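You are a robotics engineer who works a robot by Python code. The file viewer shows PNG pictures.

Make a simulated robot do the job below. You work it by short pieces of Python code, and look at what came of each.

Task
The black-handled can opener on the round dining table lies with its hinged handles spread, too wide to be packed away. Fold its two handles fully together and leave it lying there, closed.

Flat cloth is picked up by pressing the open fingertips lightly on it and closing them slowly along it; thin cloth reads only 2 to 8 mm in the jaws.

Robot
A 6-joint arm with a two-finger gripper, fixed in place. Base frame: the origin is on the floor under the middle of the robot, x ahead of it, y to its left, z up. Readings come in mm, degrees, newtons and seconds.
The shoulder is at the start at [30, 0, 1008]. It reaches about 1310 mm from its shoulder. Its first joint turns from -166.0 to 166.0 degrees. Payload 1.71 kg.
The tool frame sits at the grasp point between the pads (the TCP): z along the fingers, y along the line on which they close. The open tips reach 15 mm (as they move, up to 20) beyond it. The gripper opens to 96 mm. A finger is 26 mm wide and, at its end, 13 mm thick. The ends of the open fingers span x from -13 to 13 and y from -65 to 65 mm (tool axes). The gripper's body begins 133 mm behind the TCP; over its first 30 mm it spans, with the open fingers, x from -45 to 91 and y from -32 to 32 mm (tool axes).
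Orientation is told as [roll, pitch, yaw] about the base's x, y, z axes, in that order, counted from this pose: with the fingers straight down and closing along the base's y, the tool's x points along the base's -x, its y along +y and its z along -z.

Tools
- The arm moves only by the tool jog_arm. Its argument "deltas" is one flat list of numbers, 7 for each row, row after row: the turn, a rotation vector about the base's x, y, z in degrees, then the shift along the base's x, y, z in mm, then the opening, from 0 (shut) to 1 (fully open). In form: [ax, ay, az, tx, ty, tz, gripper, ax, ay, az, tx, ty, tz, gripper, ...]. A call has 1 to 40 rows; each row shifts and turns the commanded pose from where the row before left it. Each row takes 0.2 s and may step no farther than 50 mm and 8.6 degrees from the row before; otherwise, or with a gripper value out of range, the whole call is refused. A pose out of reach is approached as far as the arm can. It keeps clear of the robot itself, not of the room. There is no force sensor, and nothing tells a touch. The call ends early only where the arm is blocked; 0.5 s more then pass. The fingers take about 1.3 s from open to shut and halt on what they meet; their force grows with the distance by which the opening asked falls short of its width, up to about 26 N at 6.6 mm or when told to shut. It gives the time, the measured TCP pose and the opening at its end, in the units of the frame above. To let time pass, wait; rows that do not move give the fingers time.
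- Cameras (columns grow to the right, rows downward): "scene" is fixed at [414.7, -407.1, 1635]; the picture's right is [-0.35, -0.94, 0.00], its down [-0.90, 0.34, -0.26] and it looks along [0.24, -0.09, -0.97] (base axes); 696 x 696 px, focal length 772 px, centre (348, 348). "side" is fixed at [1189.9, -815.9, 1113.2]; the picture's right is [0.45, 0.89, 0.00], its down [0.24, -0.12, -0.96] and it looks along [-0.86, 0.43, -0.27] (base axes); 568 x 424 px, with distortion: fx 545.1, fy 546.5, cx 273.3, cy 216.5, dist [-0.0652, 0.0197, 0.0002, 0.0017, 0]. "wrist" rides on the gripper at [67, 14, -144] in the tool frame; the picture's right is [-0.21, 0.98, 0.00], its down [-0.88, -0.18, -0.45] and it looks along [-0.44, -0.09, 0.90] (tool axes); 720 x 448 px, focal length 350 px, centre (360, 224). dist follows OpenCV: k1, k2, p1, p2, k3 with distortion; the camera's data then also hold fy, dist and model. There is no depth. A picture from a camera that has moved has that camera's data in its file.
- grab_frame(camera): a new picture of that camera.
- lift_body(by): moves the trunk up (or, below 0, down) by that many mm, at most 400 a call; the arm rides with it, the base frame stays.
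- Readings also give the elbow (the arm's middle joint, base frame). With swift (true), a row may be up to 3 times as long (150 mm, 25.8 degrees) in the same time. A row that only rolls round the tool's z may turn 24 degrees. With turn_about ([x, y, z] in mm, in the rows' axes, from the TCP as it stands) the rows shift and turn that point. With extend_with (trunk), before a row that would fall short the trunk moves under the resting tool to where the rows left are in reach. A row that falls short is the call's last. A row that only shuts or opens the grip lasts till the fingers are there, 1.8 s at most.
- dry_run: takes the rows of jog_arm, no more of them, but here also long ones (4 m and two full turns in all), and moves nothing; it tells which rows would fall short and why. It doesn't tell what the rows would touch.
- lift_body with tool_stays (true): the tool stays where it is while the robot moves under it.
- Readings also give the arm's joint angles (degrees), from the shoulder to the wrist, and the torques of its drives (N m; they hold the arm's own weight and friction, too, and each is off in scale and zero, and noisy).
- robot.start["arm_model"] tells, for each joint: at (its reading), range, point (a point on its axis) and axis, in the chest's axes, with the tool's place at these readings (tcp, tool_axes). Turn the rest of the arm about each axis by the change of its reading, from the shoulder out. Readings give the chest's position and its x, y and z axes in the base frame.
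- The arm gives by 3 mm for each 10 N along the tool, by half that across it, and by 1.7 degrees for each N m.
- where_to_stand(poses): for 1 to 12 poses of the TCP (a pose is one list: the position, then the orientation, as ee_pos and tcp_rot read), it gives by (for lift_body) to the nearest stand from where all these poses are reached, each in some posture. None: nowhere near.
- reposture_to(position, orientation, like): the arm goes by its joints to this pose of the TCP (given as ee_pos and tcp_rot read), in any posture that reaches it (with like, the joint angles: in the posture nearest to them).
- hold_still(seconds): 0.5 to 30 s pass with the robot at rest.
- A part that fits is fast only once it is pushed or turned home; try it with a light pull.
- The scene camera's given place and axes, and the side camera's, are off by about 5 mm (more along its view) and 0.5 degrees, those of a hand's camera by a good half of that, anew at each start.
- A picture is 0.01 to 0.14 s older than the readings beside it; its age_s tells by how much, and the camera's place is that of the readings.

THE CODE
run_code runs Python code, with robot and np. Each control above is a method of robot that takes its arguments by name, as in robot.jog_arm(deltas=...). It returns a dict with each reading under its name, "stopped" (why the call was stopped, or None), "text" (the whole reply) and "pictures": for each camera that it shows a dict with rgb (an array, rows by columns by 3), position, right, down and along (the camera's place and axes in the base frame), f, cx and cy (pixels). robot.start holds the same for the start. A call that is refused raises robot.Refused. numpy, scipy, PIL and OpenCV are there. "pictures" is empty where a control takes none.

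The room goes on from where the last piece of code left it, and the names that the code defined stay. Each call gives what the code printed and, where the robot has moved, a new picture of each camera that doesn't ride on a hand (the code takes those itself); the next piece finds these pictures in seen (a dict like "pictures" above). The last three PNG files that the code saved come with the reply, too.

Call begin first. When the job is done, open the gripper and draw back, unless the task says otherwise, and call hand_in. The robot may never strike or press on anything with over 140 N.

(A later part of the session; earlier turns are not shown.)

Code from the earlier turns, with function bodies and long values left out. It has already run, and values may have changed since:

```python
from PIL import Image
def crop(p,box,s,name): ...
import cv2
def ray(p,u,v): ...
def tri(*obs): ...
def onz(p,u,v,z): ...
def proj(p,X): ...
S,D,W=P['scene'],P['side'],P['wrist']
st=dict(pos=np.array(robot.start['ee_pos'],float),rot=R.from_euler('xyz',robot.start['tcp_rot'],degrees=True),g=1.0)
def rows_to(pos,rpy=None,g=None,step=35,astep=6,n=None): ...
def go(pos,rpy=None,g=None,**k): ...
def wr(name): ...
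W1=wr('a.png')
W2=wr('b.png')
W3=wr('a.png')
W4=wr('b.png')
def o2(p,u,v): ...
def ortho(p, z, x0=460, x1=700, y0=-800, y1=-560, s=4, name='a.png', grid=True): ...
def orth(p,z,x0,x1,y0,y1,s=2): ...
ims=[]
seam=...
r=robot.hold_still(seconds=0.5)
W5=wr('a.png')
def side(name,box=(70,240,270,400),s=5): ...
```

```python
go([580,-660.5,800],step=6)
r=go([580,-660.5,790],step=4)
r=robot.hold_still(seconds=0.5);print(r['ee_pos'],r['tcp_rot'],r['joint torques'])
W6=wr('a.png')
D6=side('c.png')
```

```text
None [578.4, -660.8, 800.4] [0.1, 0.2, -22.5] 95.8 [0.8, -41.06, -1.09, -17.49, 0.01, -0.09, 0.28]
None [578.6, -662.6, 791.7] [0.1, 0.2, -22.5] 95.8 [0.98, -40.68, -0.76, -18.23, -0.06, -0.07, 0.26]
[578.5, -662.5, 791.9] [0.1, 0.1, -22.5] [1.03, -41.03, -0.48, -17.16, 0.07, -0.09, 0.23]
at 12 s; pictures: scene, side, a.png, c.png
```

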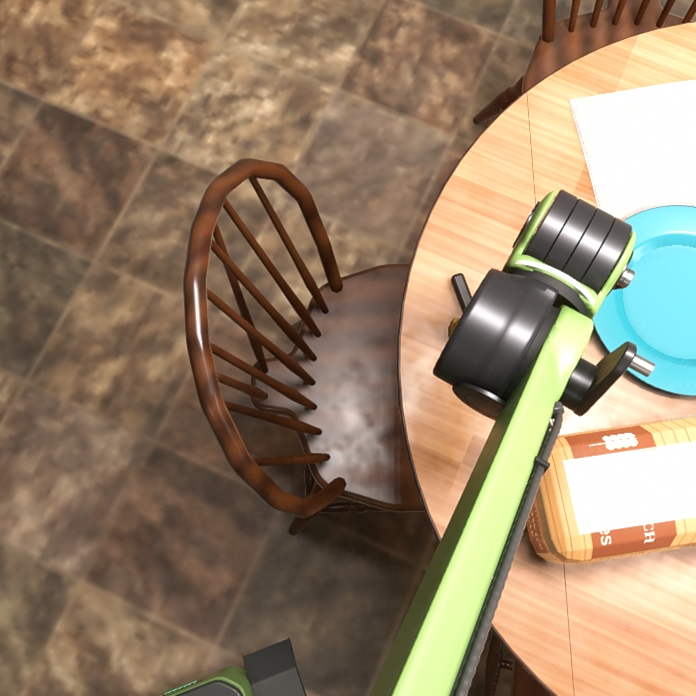

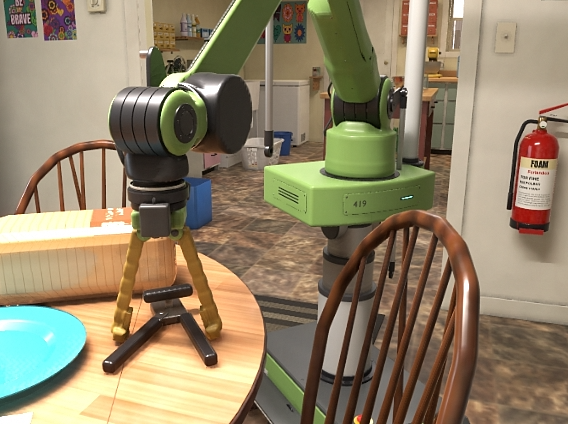

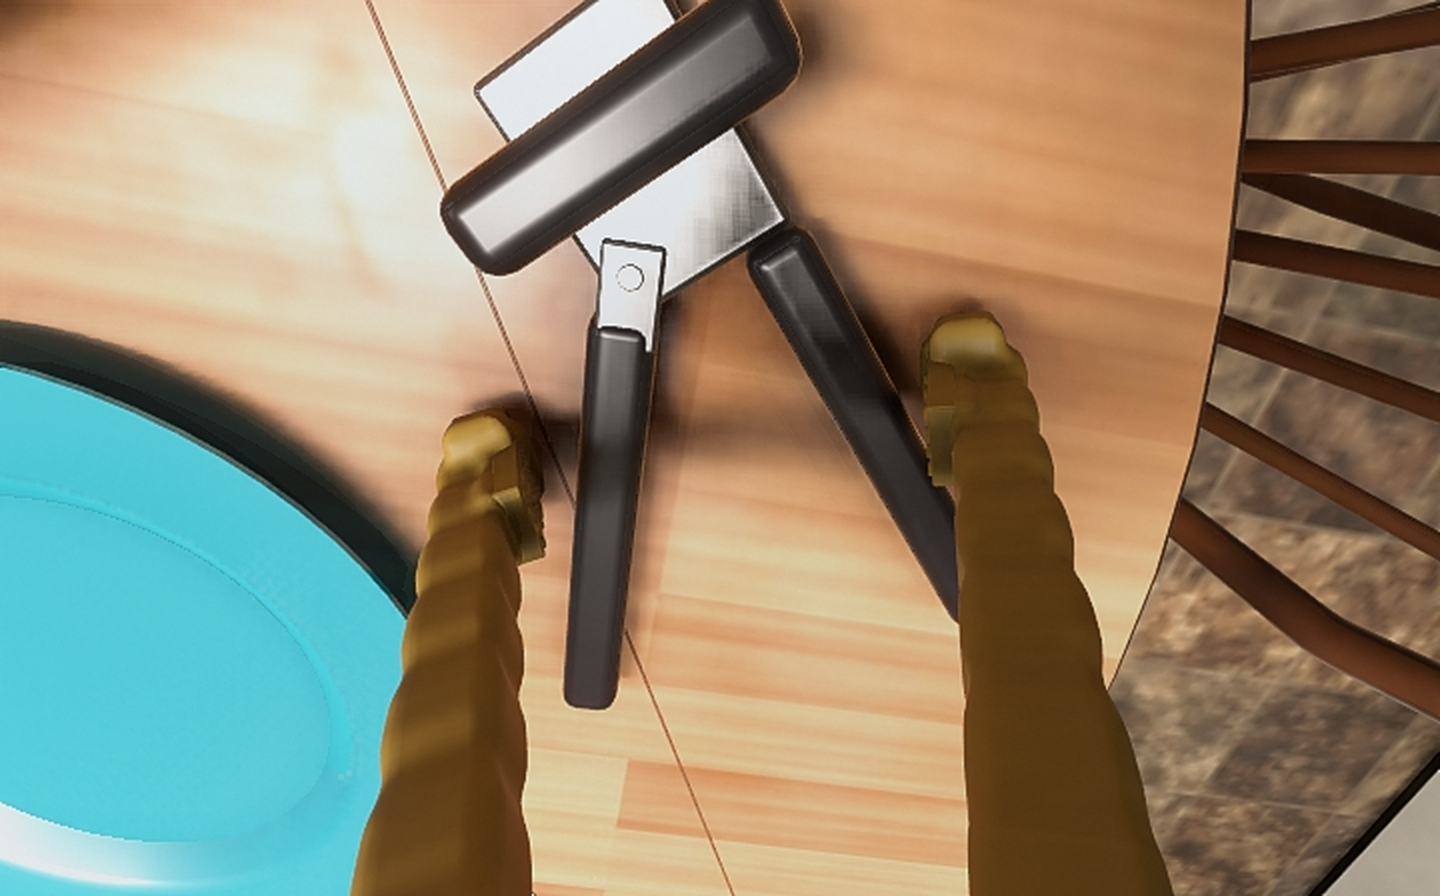

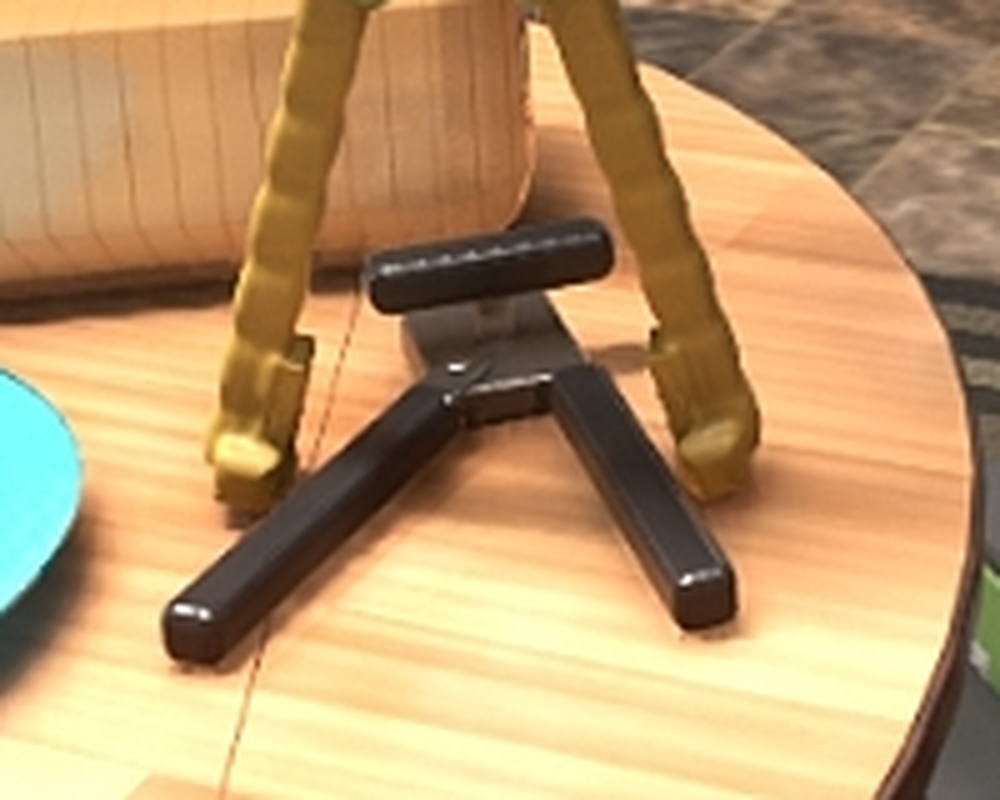

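```python
def grip(g,stepmm=4.5):
    n=max(1,int(abs(g-st['g'])*96//stepmm))
    return go(st['pos'],None,g,n=n)
grip(0.66)
W7=wr('a.png')
D7=side('c.png')
```

```text
None [577.2, -661.1, 792.9] [0.0, 0.2, -22.5] 61.4 [1.75, -37.89, -0.58, -15.08, -0.15, -0.45, 0.31]
at 15 s; pictures: scene, side, a.png, c.png
```

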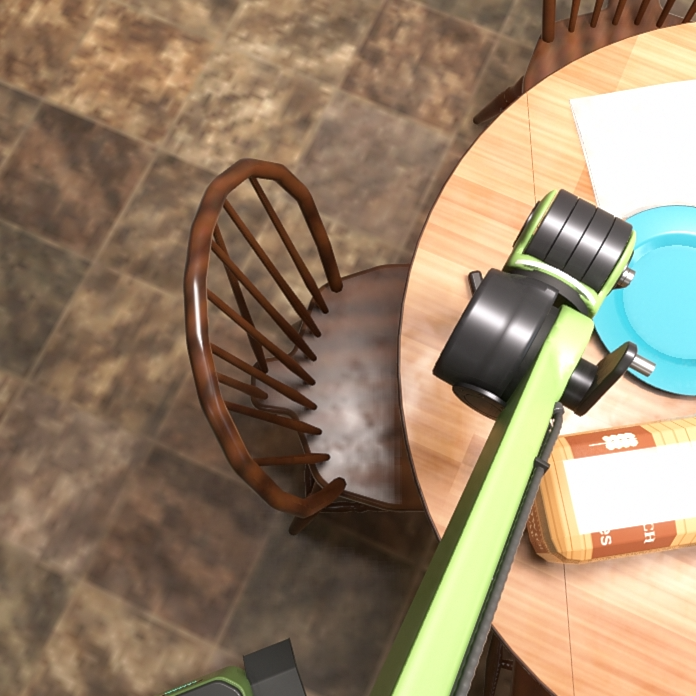

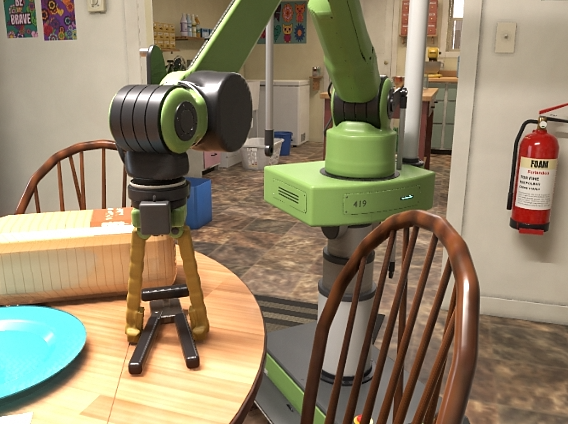

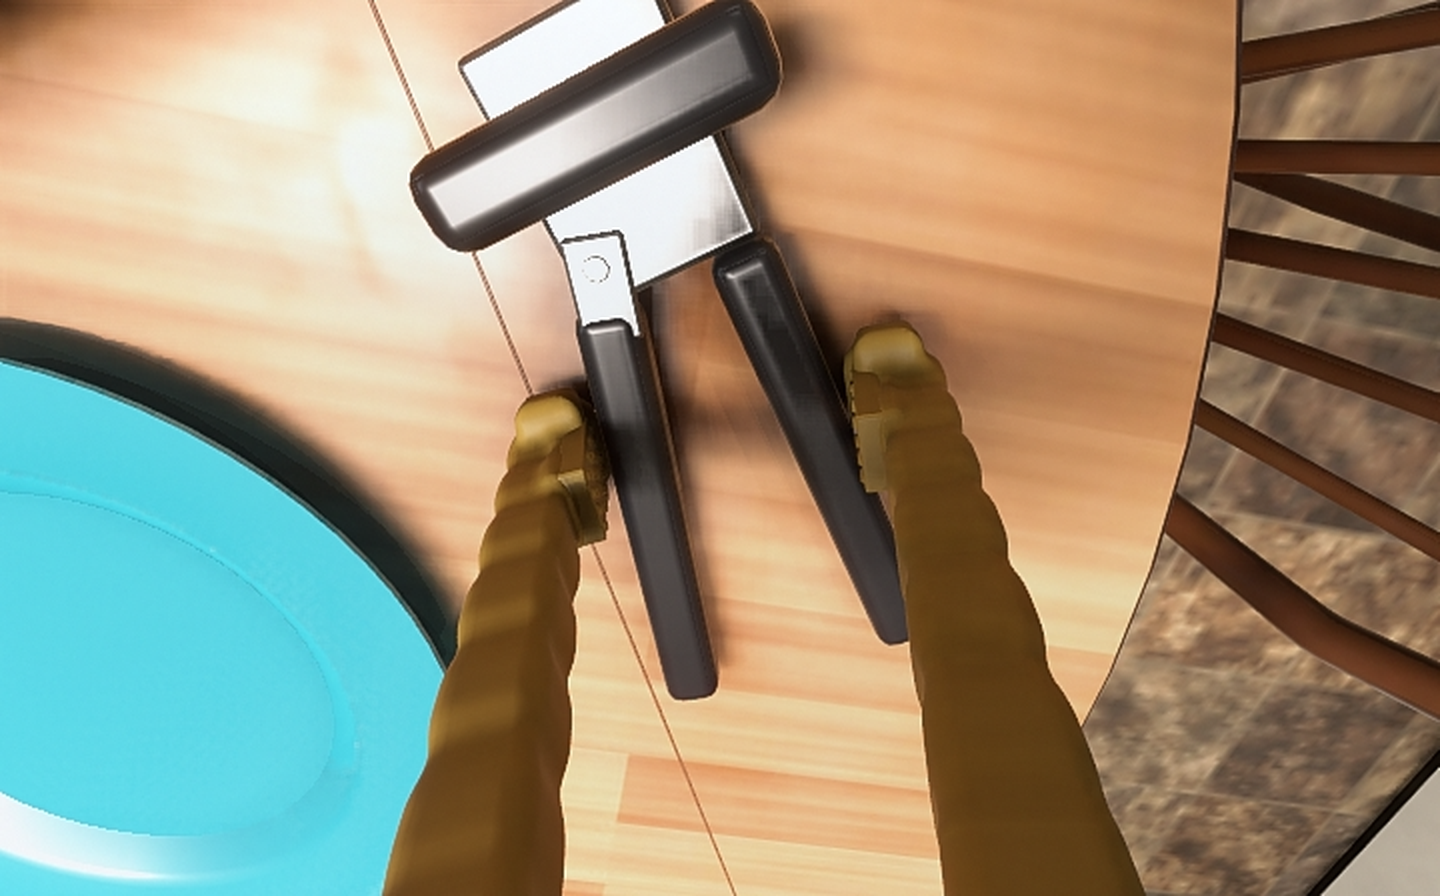

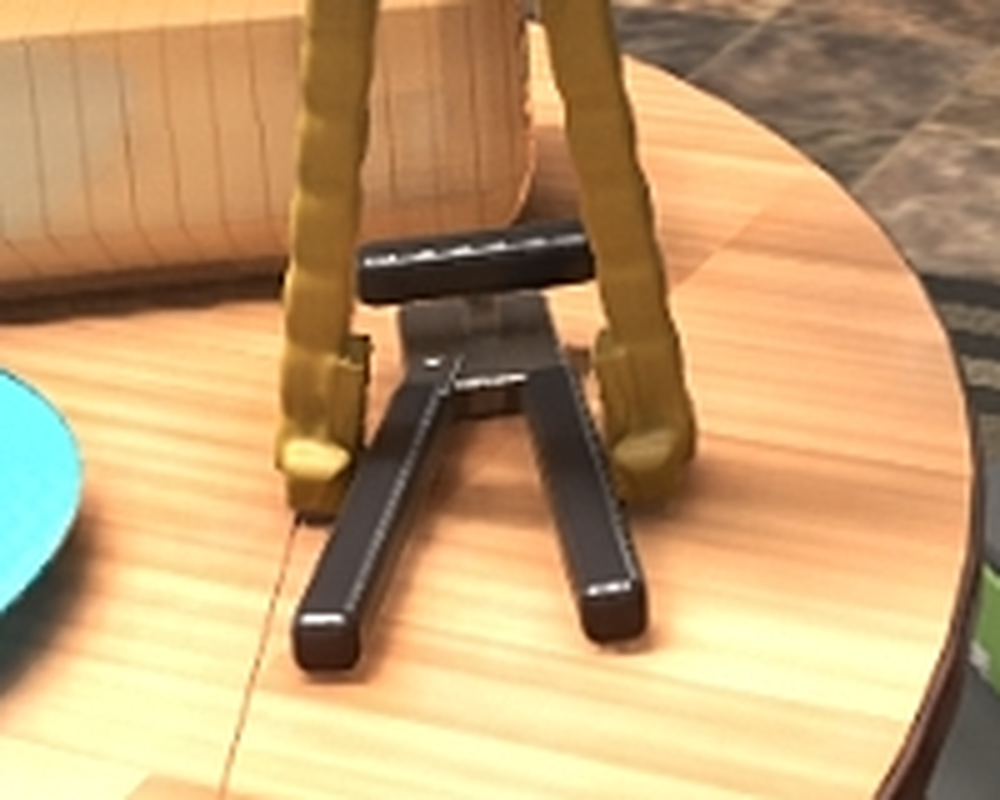

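```python
grip(0.95,8)
W8=wr('a.png')
_=ortho(W8,785,name='b.png')
```

```text
None [576.7, -660.9, 790.2] [0.0, 0.3, -22.5] 91.1 [1.44, -40.83, -0.75, -16.95, 0.14, -0.13, 0.23]
at 17 s; pictures: scene, side, a.png, b.png
```

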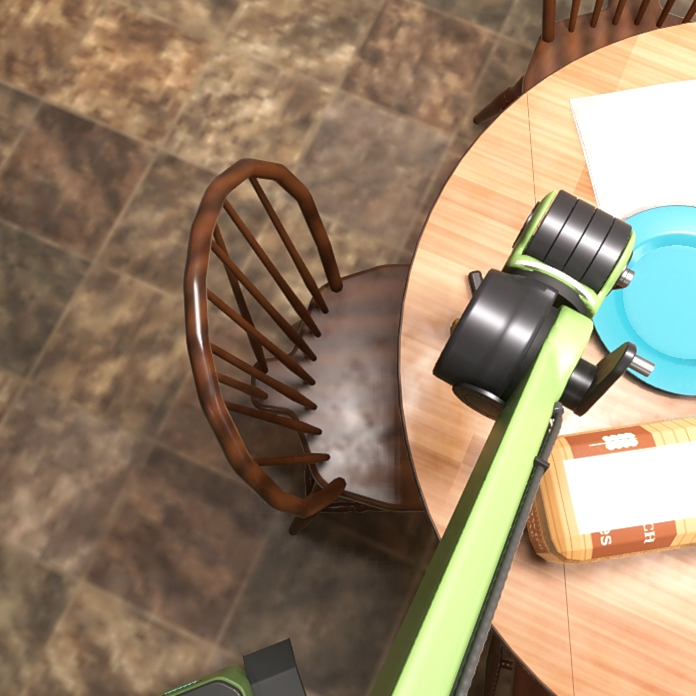

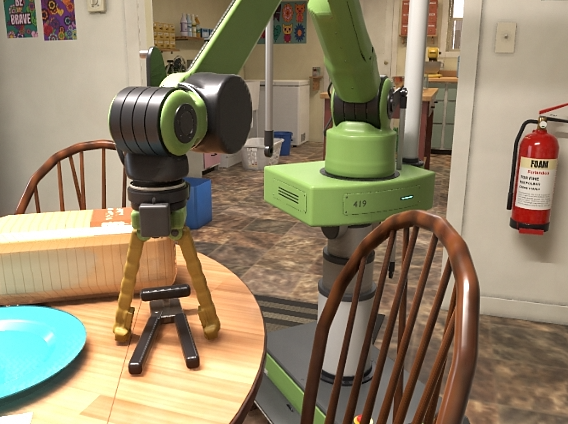

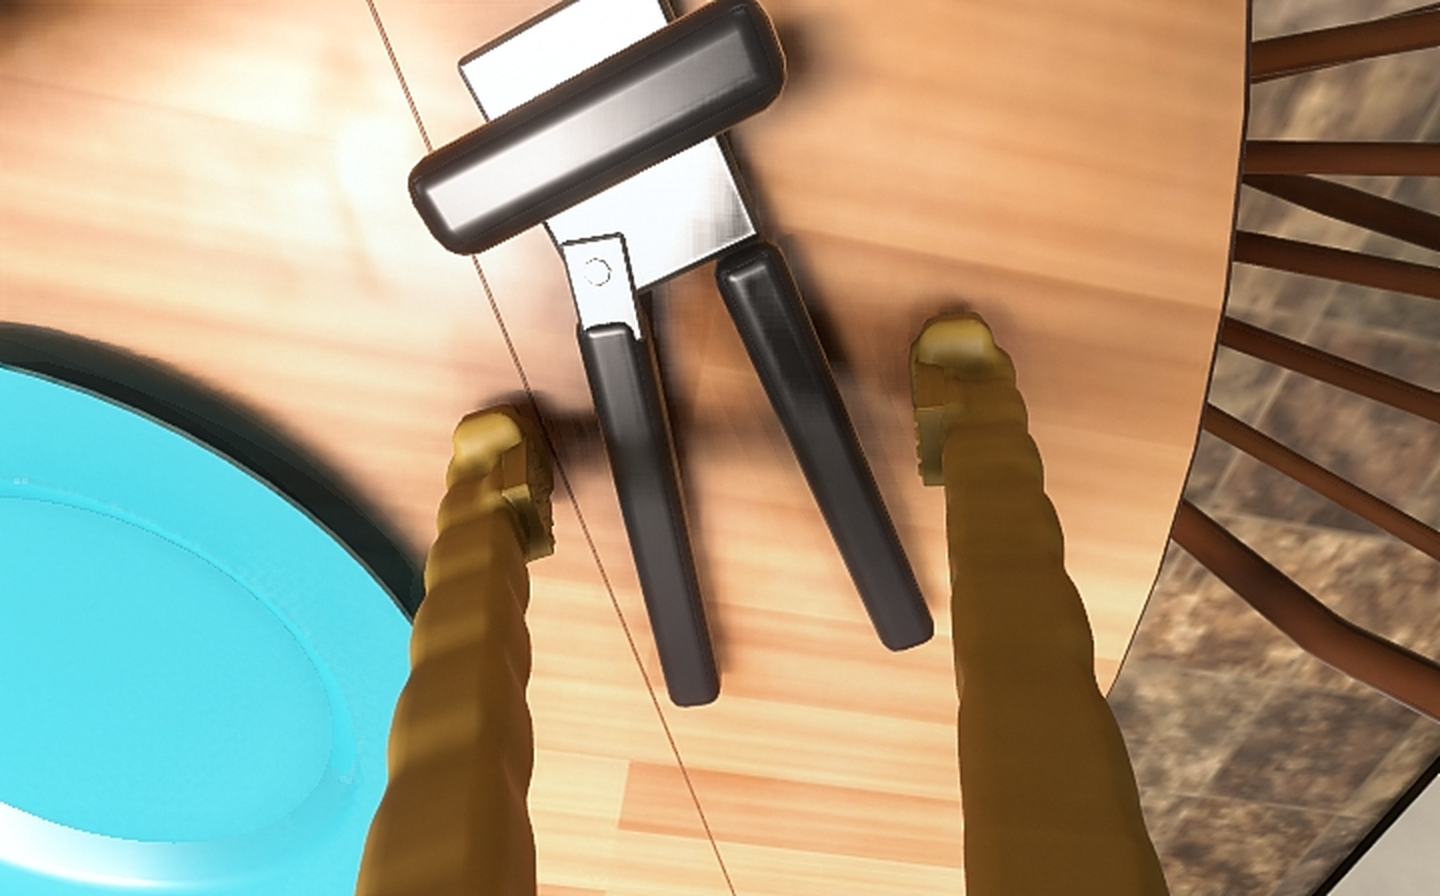

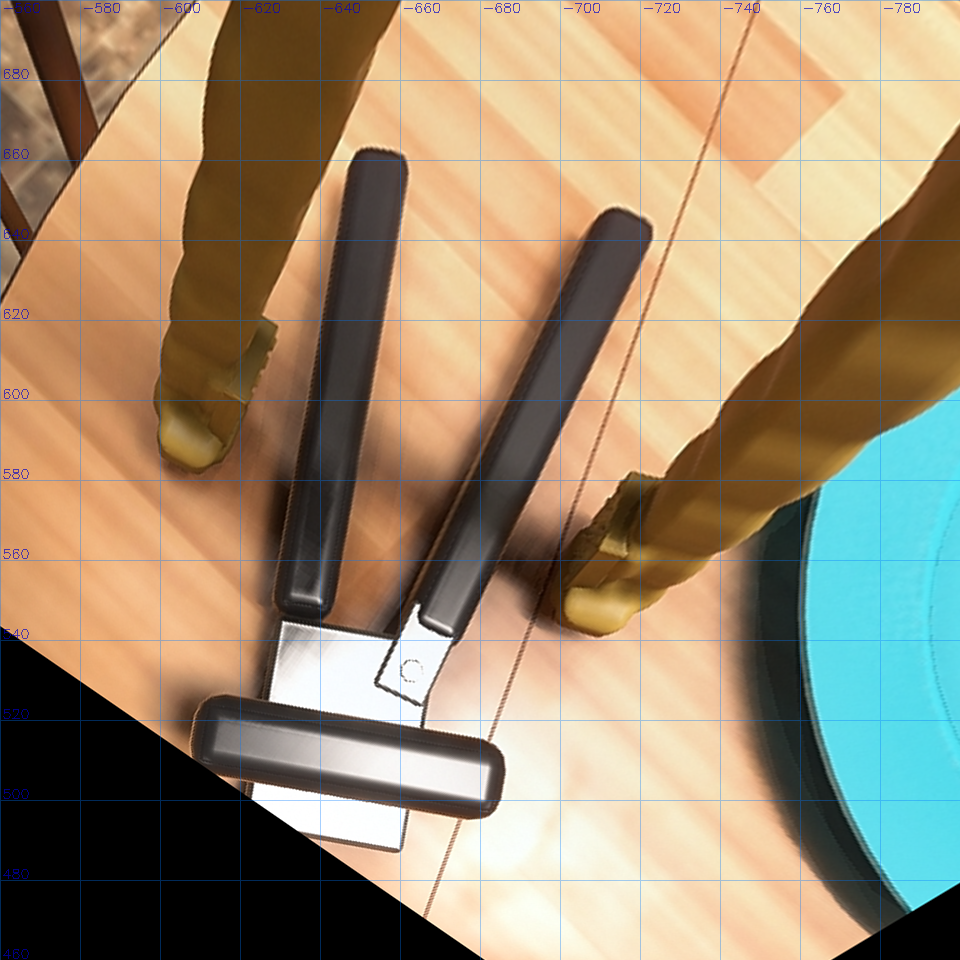

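```python
grip(1.0)
go([628,-677,791],[0,0,-16],step=8,astep=1.5)
r=robot.hold_still(seconds=0.5);print(r['ee_pos'],r['tcp_rot'],r['joint torques'])
W9=wr('a.png')
D9=side('c.png')
```

```text
None [576.7, -660.4, 790.2] [0.0, 0.2, -22.5] 95.8 [1.14, -40.6, -0.72, -17.58, 0.05, -0.06, 0.24]
None [626.3, -678.6, 791.7] [0.0, 0.3, -16.2] 95.8 [0.34, -42.5, -0.46, -18.4, 0.11, -0.1, 0.29]
[626.5, -678.6, 791.6] [-0.1, 0.2, -16.2] [1.16, -43.21, -0.83, -18.29, 0.04, -0.11, 0.25]
at 20 s; pictures: scene, side, a.png, c.png
```

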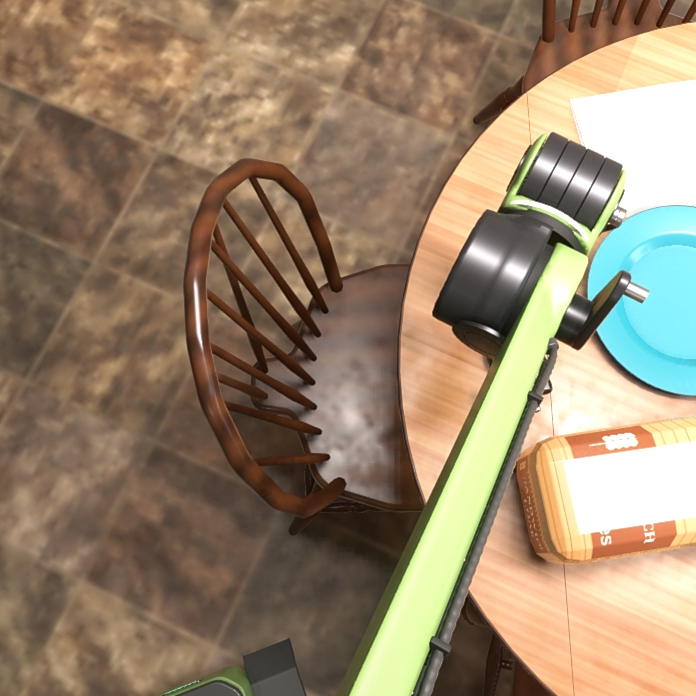

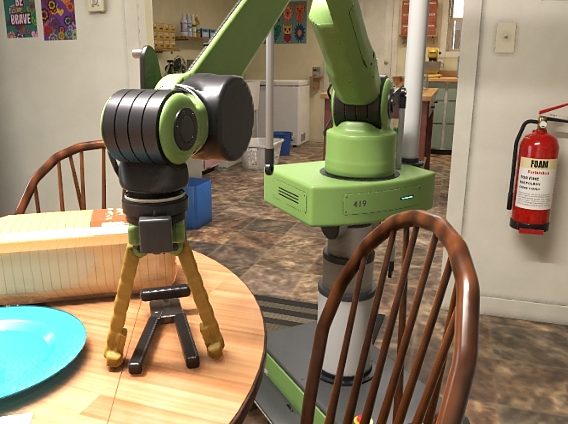

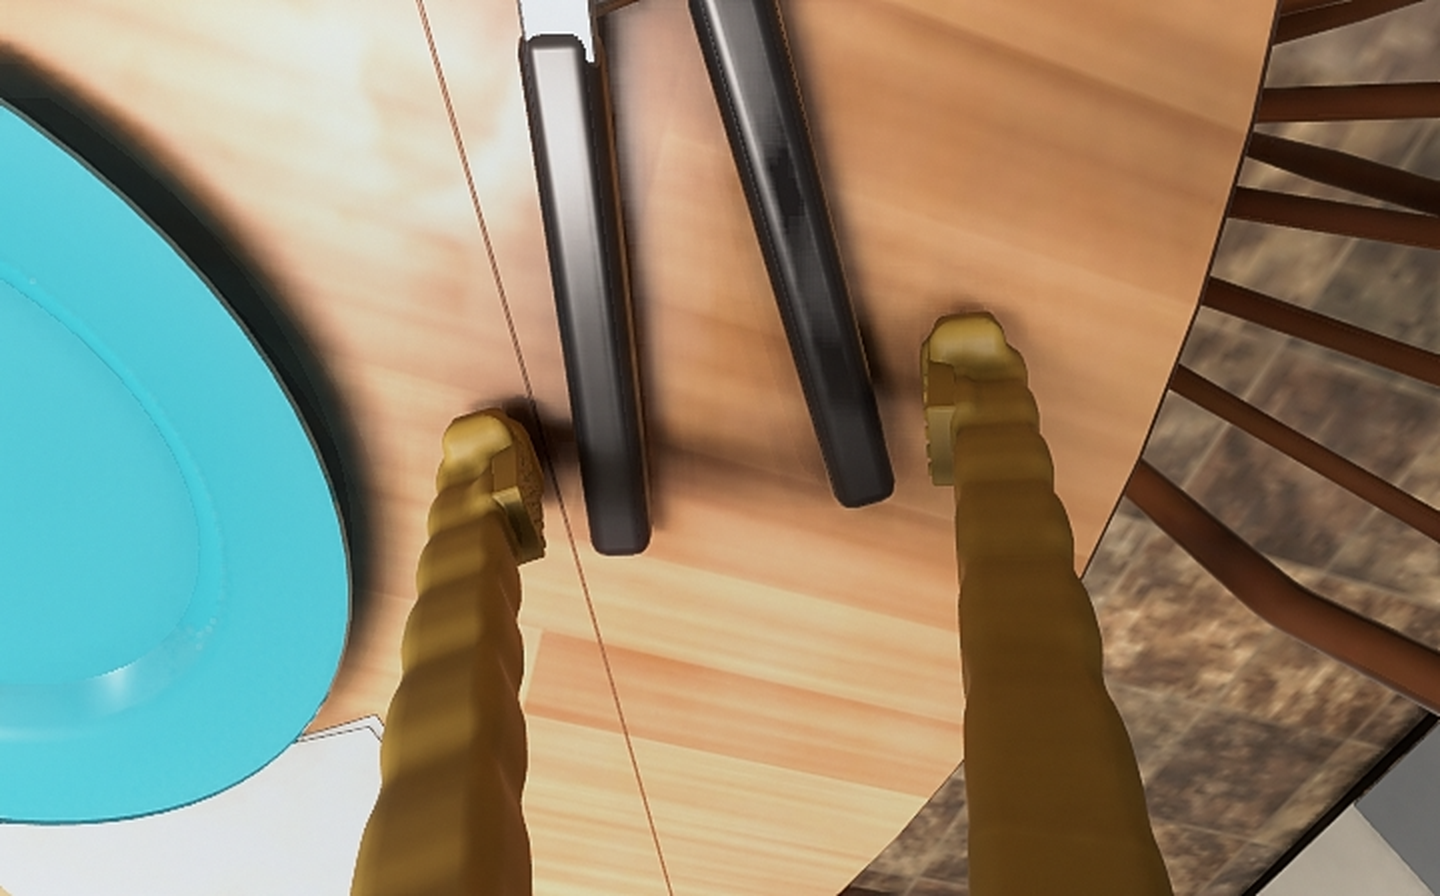

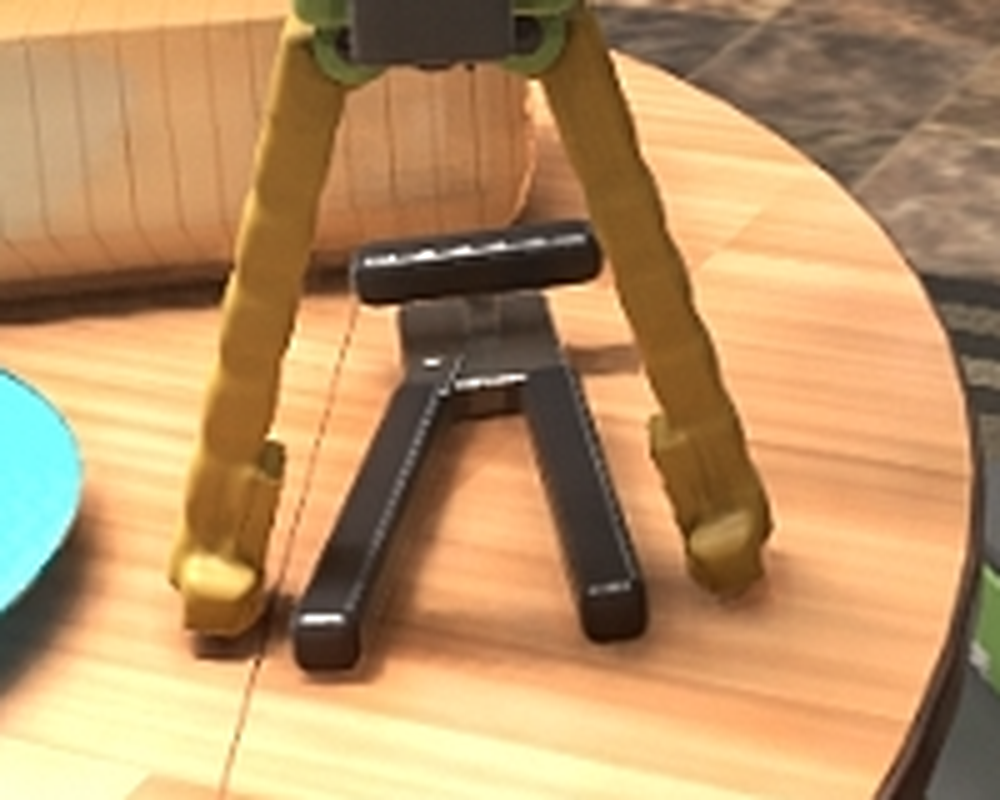

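```python
grip(0.8,8)
grip(0.6)
grip(0.48)
W10=wr('a.png')
for g in (0.43,0.38,0.33):
    r=grip(g)
    if r['width']>g*96+4: break
W11=wr('b.png')
D11=side('c.png')
```

```text
None [626.4, -677.9, 791.0] [0.0, 0.3, -16.2] 76.9 [1.56, -41.85, -0.6, -17.11, -0.2, -0.28, 0.28]
None [625.6, -678.2, 793.6] [0.0, 0.0, -16.2] 55.8 [1.87, -40.46, -0.66, -14.93, -0.3, -0.07, 0.3]
None [627.1, -677.8, 794.6] [0.0, 0.1, -16.2] 46.1 [1.53, -39.46, -0.72, -13.79, 0.02, 0.11, 0.27]
None [627.1, -677.9, 794.6] [0.0, 0.1, -16.2] 46.1 [1.95, -39.69, -0.51, -14.73, -0.44, 0.28, 0.26]
at 29 s; pictures: scene, side, a.png, b.png, c.png
```

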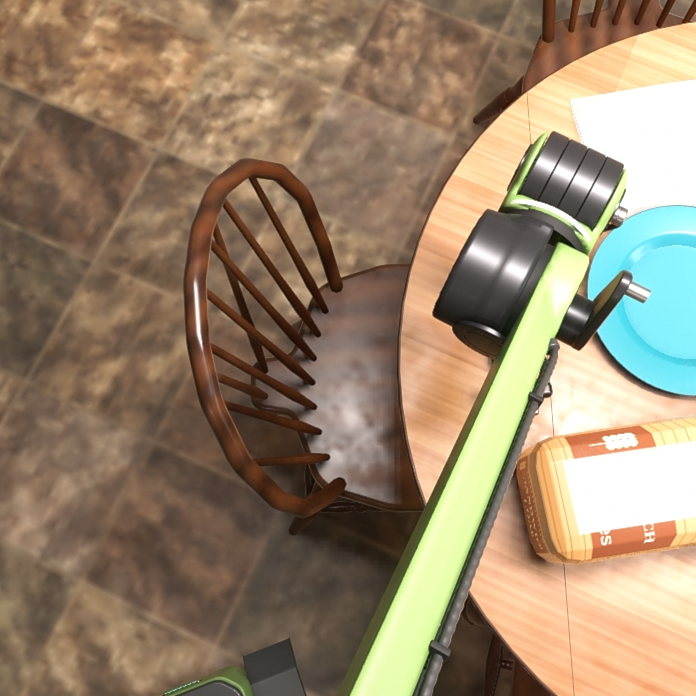

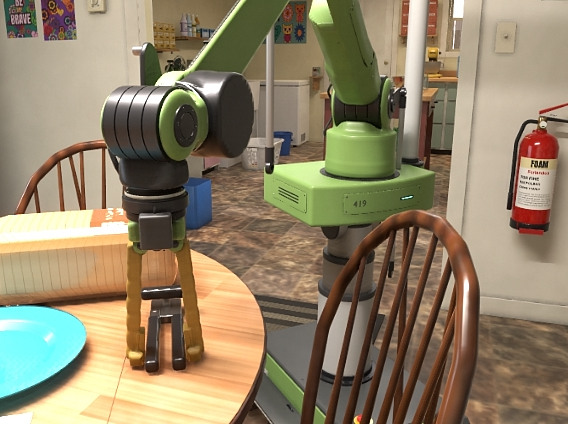

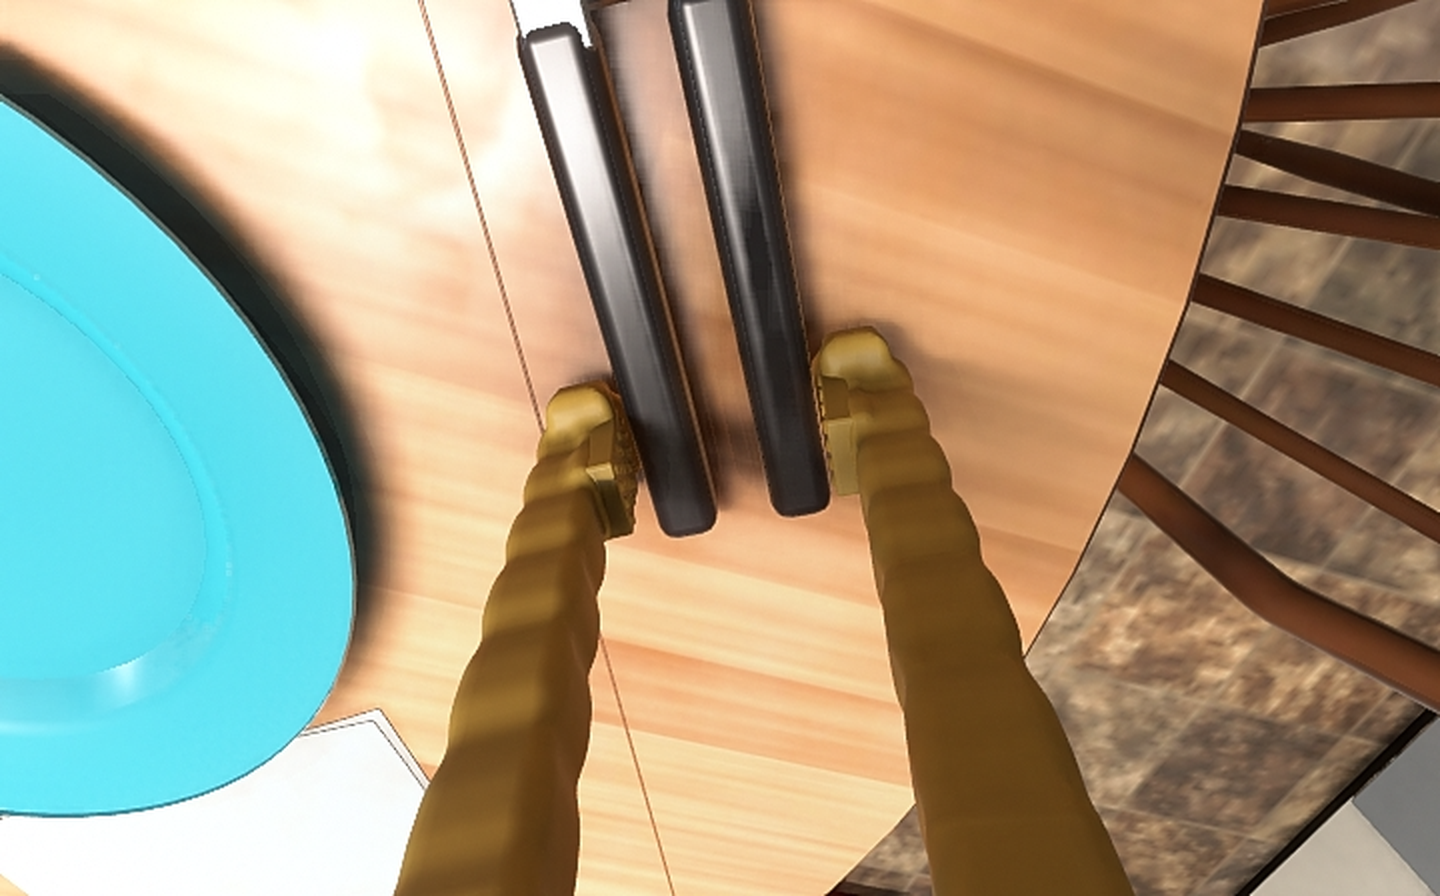

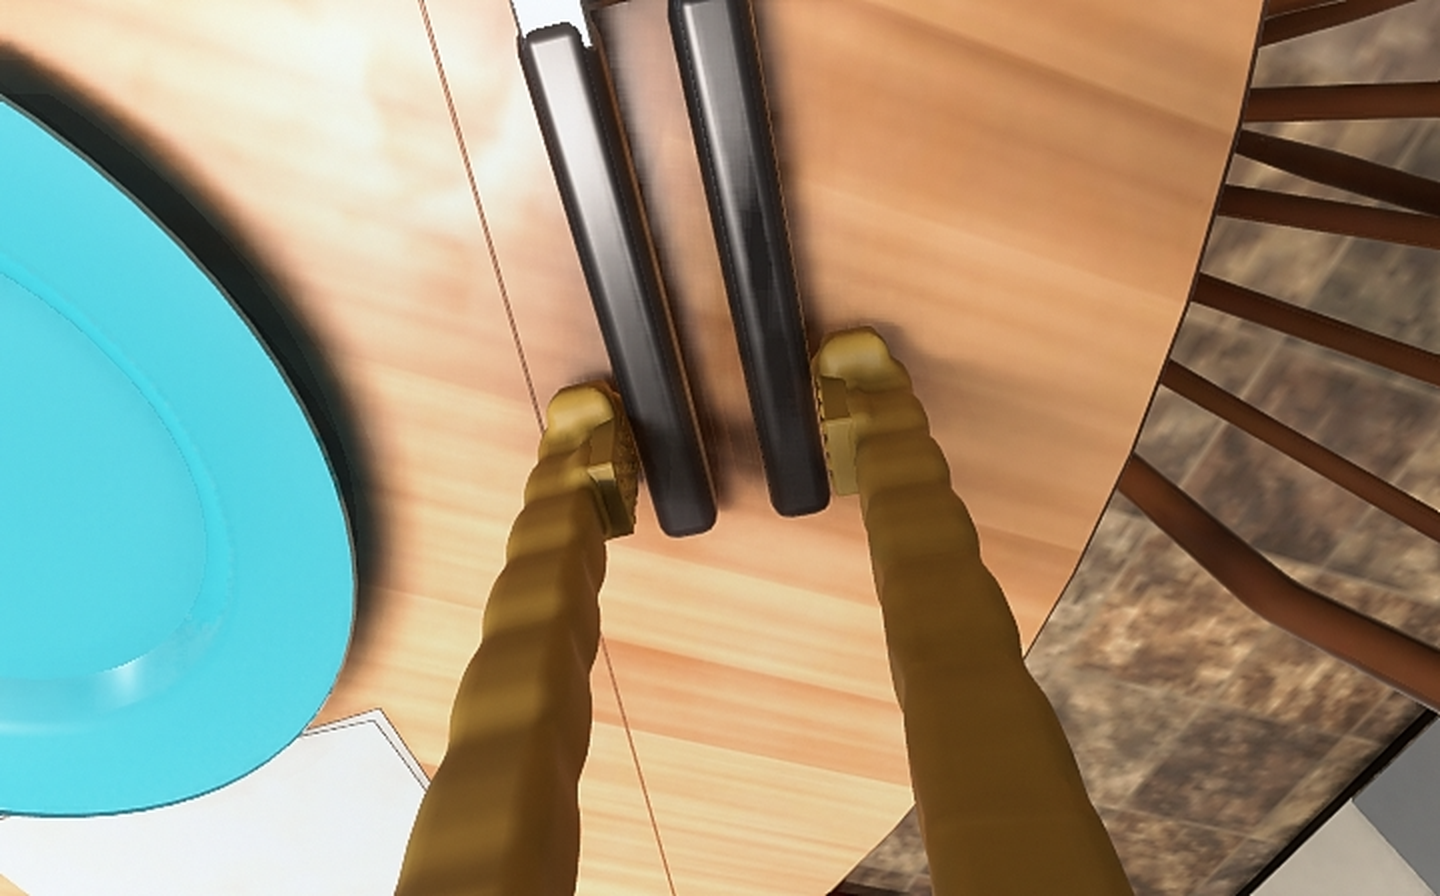

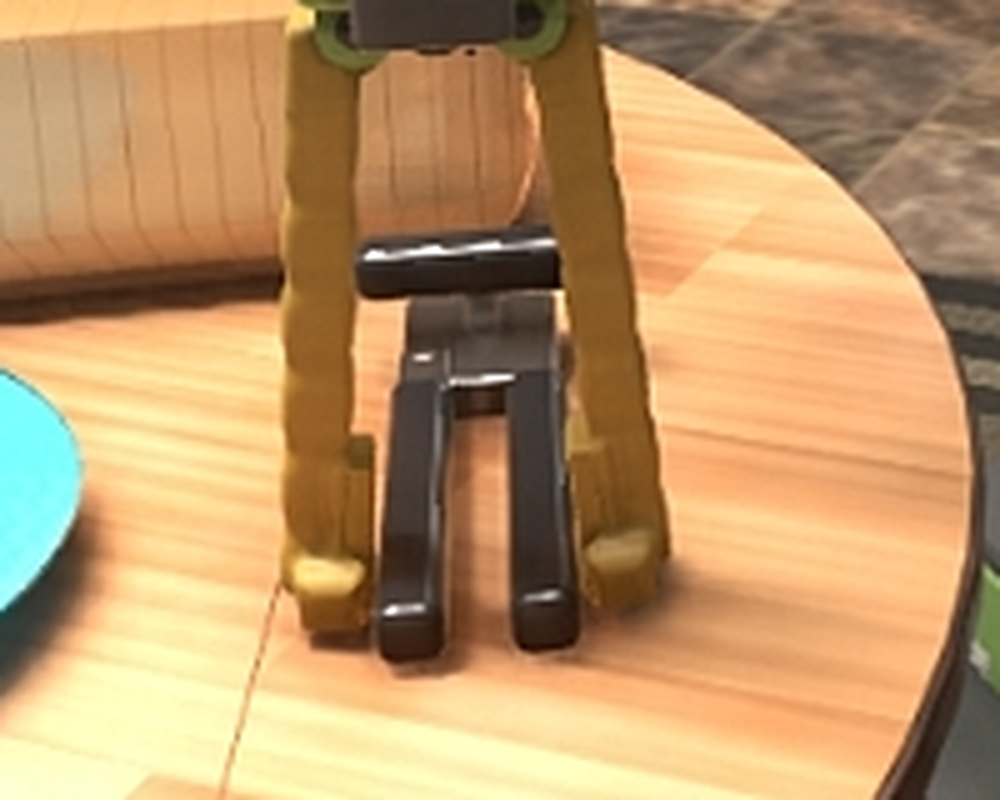

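```python
r=grip(0.36)
r=robot.hold_still(seconds=1.0);print(r['width'])
W12=wr('a.png')
_=ortho(W12,785,x0=530,x1=680,y0=-740,y1=-610,s=7,name='b.png')
```

```text
None [627.0, -678.0, 794.6] [0.0, 0.1, -16.2] 46.1 [2.46, -39.78, -0.62, -14.37, -0.4, 0.15, 0.32]
46.1
at 30 s; pictures: scene, side, a.png, b.png
```

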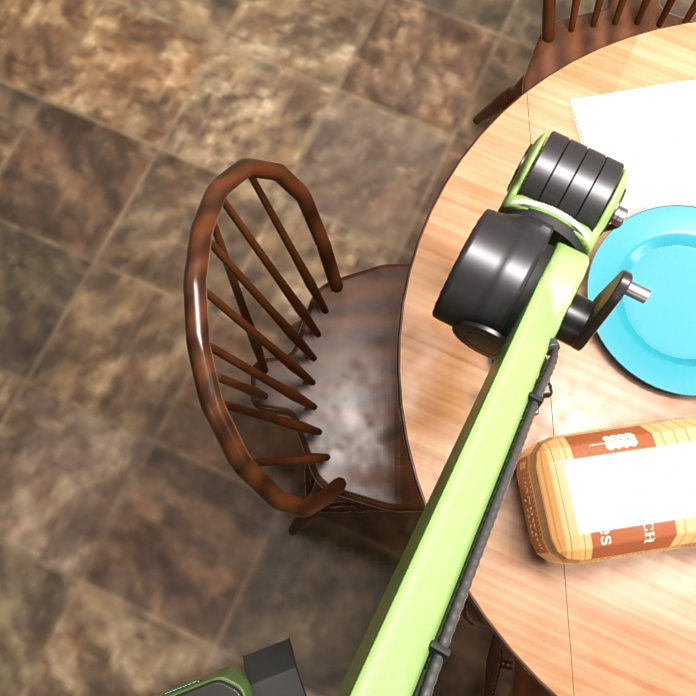

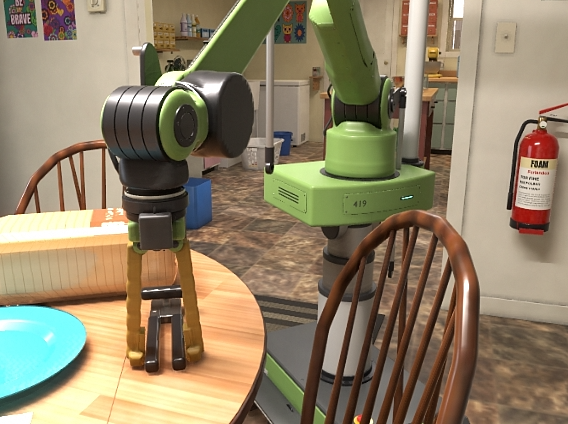

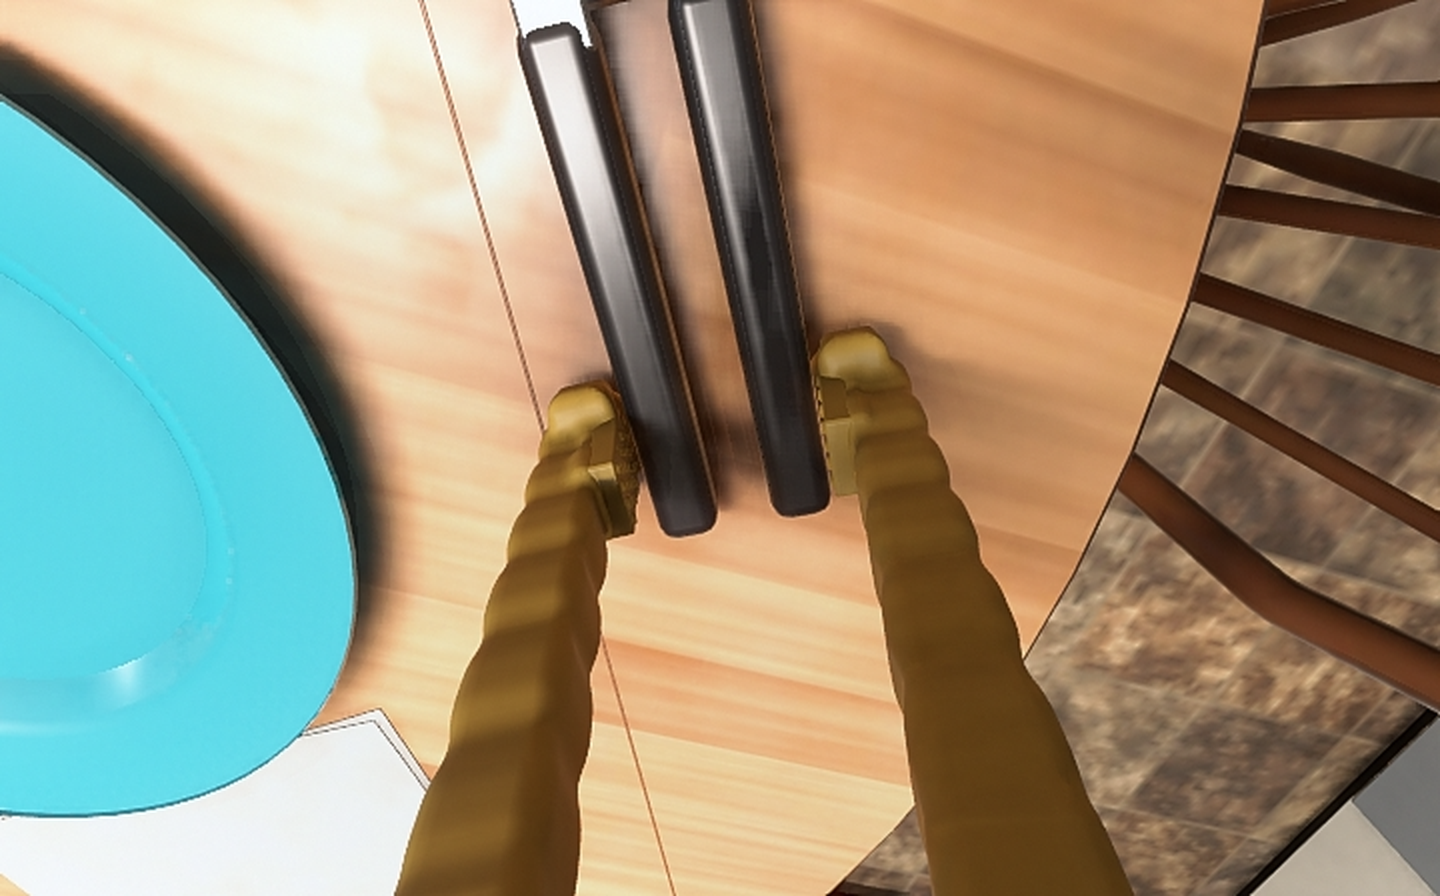

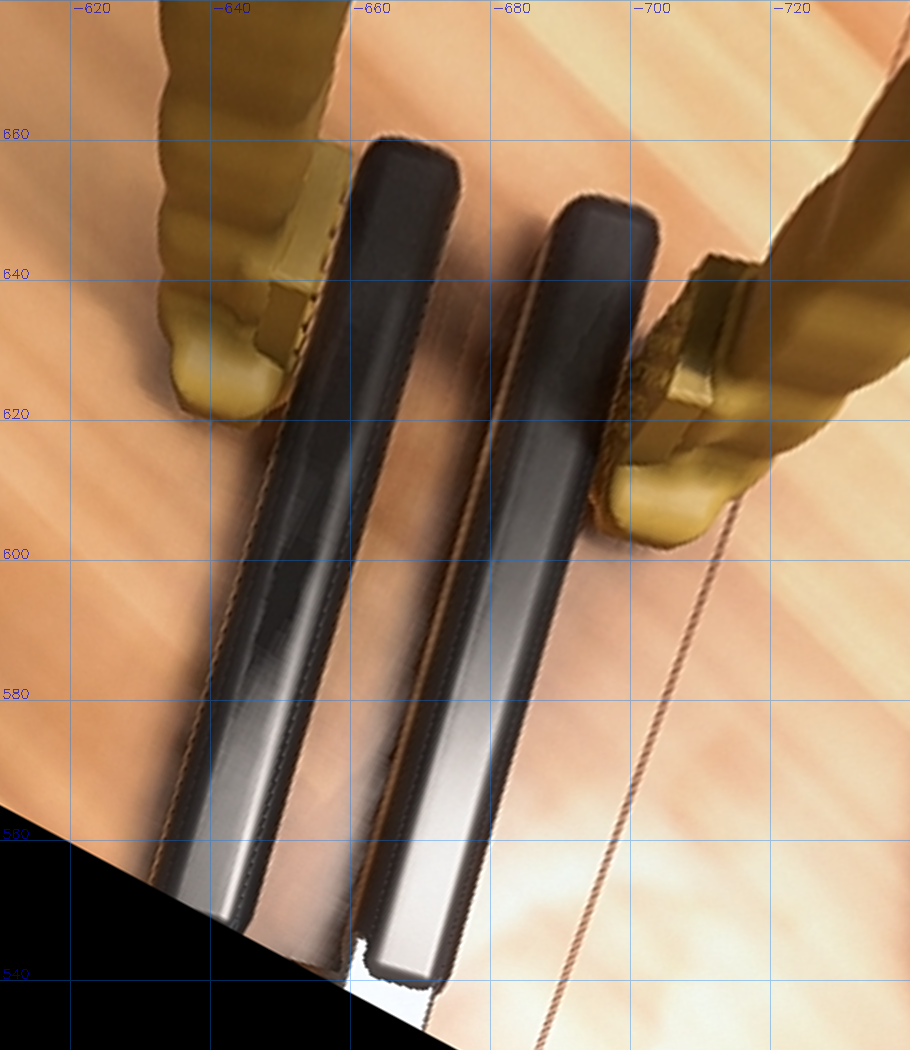

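```python
grip(0.48,6)
grip(0.75,5)
go([628,-677,830],step=10)
go([590,-665,860],g=1.0,step=15)
r=robot.hold_still(seconds=2)
W13=wr('a.png')
_=ortho(W13,785,x0=470,x1=680,y0=-750,y1=-590,s=5,name='b.png')
D13=side('c.png')
```

```text
None [626.4, -677.2, 793.6] [0.0, 0.1, -16.0] 46.9 [2.34, -39.97, -0.73, -14.95, -0.19, -0.13, 0.21]
None [626.9, -677.6, 792.7] [0.1, 0.2, -16.0] 73.1 [1.86, -41.55, -0.88, -16.06, -0.31, -0.06, 0.23]
None [625.4, -675.8, 830.2] [0.1, 0.3, -16.0] 72.4 [0.96, -42.12, -0.4, -18.26, 0.03, -0.12, 0.22]
None [586.9, -665.5, 859.0] [-0.2, -0.1, -16.1] 95.6 [0.42, -40.62, -0.85, -18.94, -0.11, -0.03, 0.29]
at 38 s; pictures: scene, side, a.png, b.png, c.png
```

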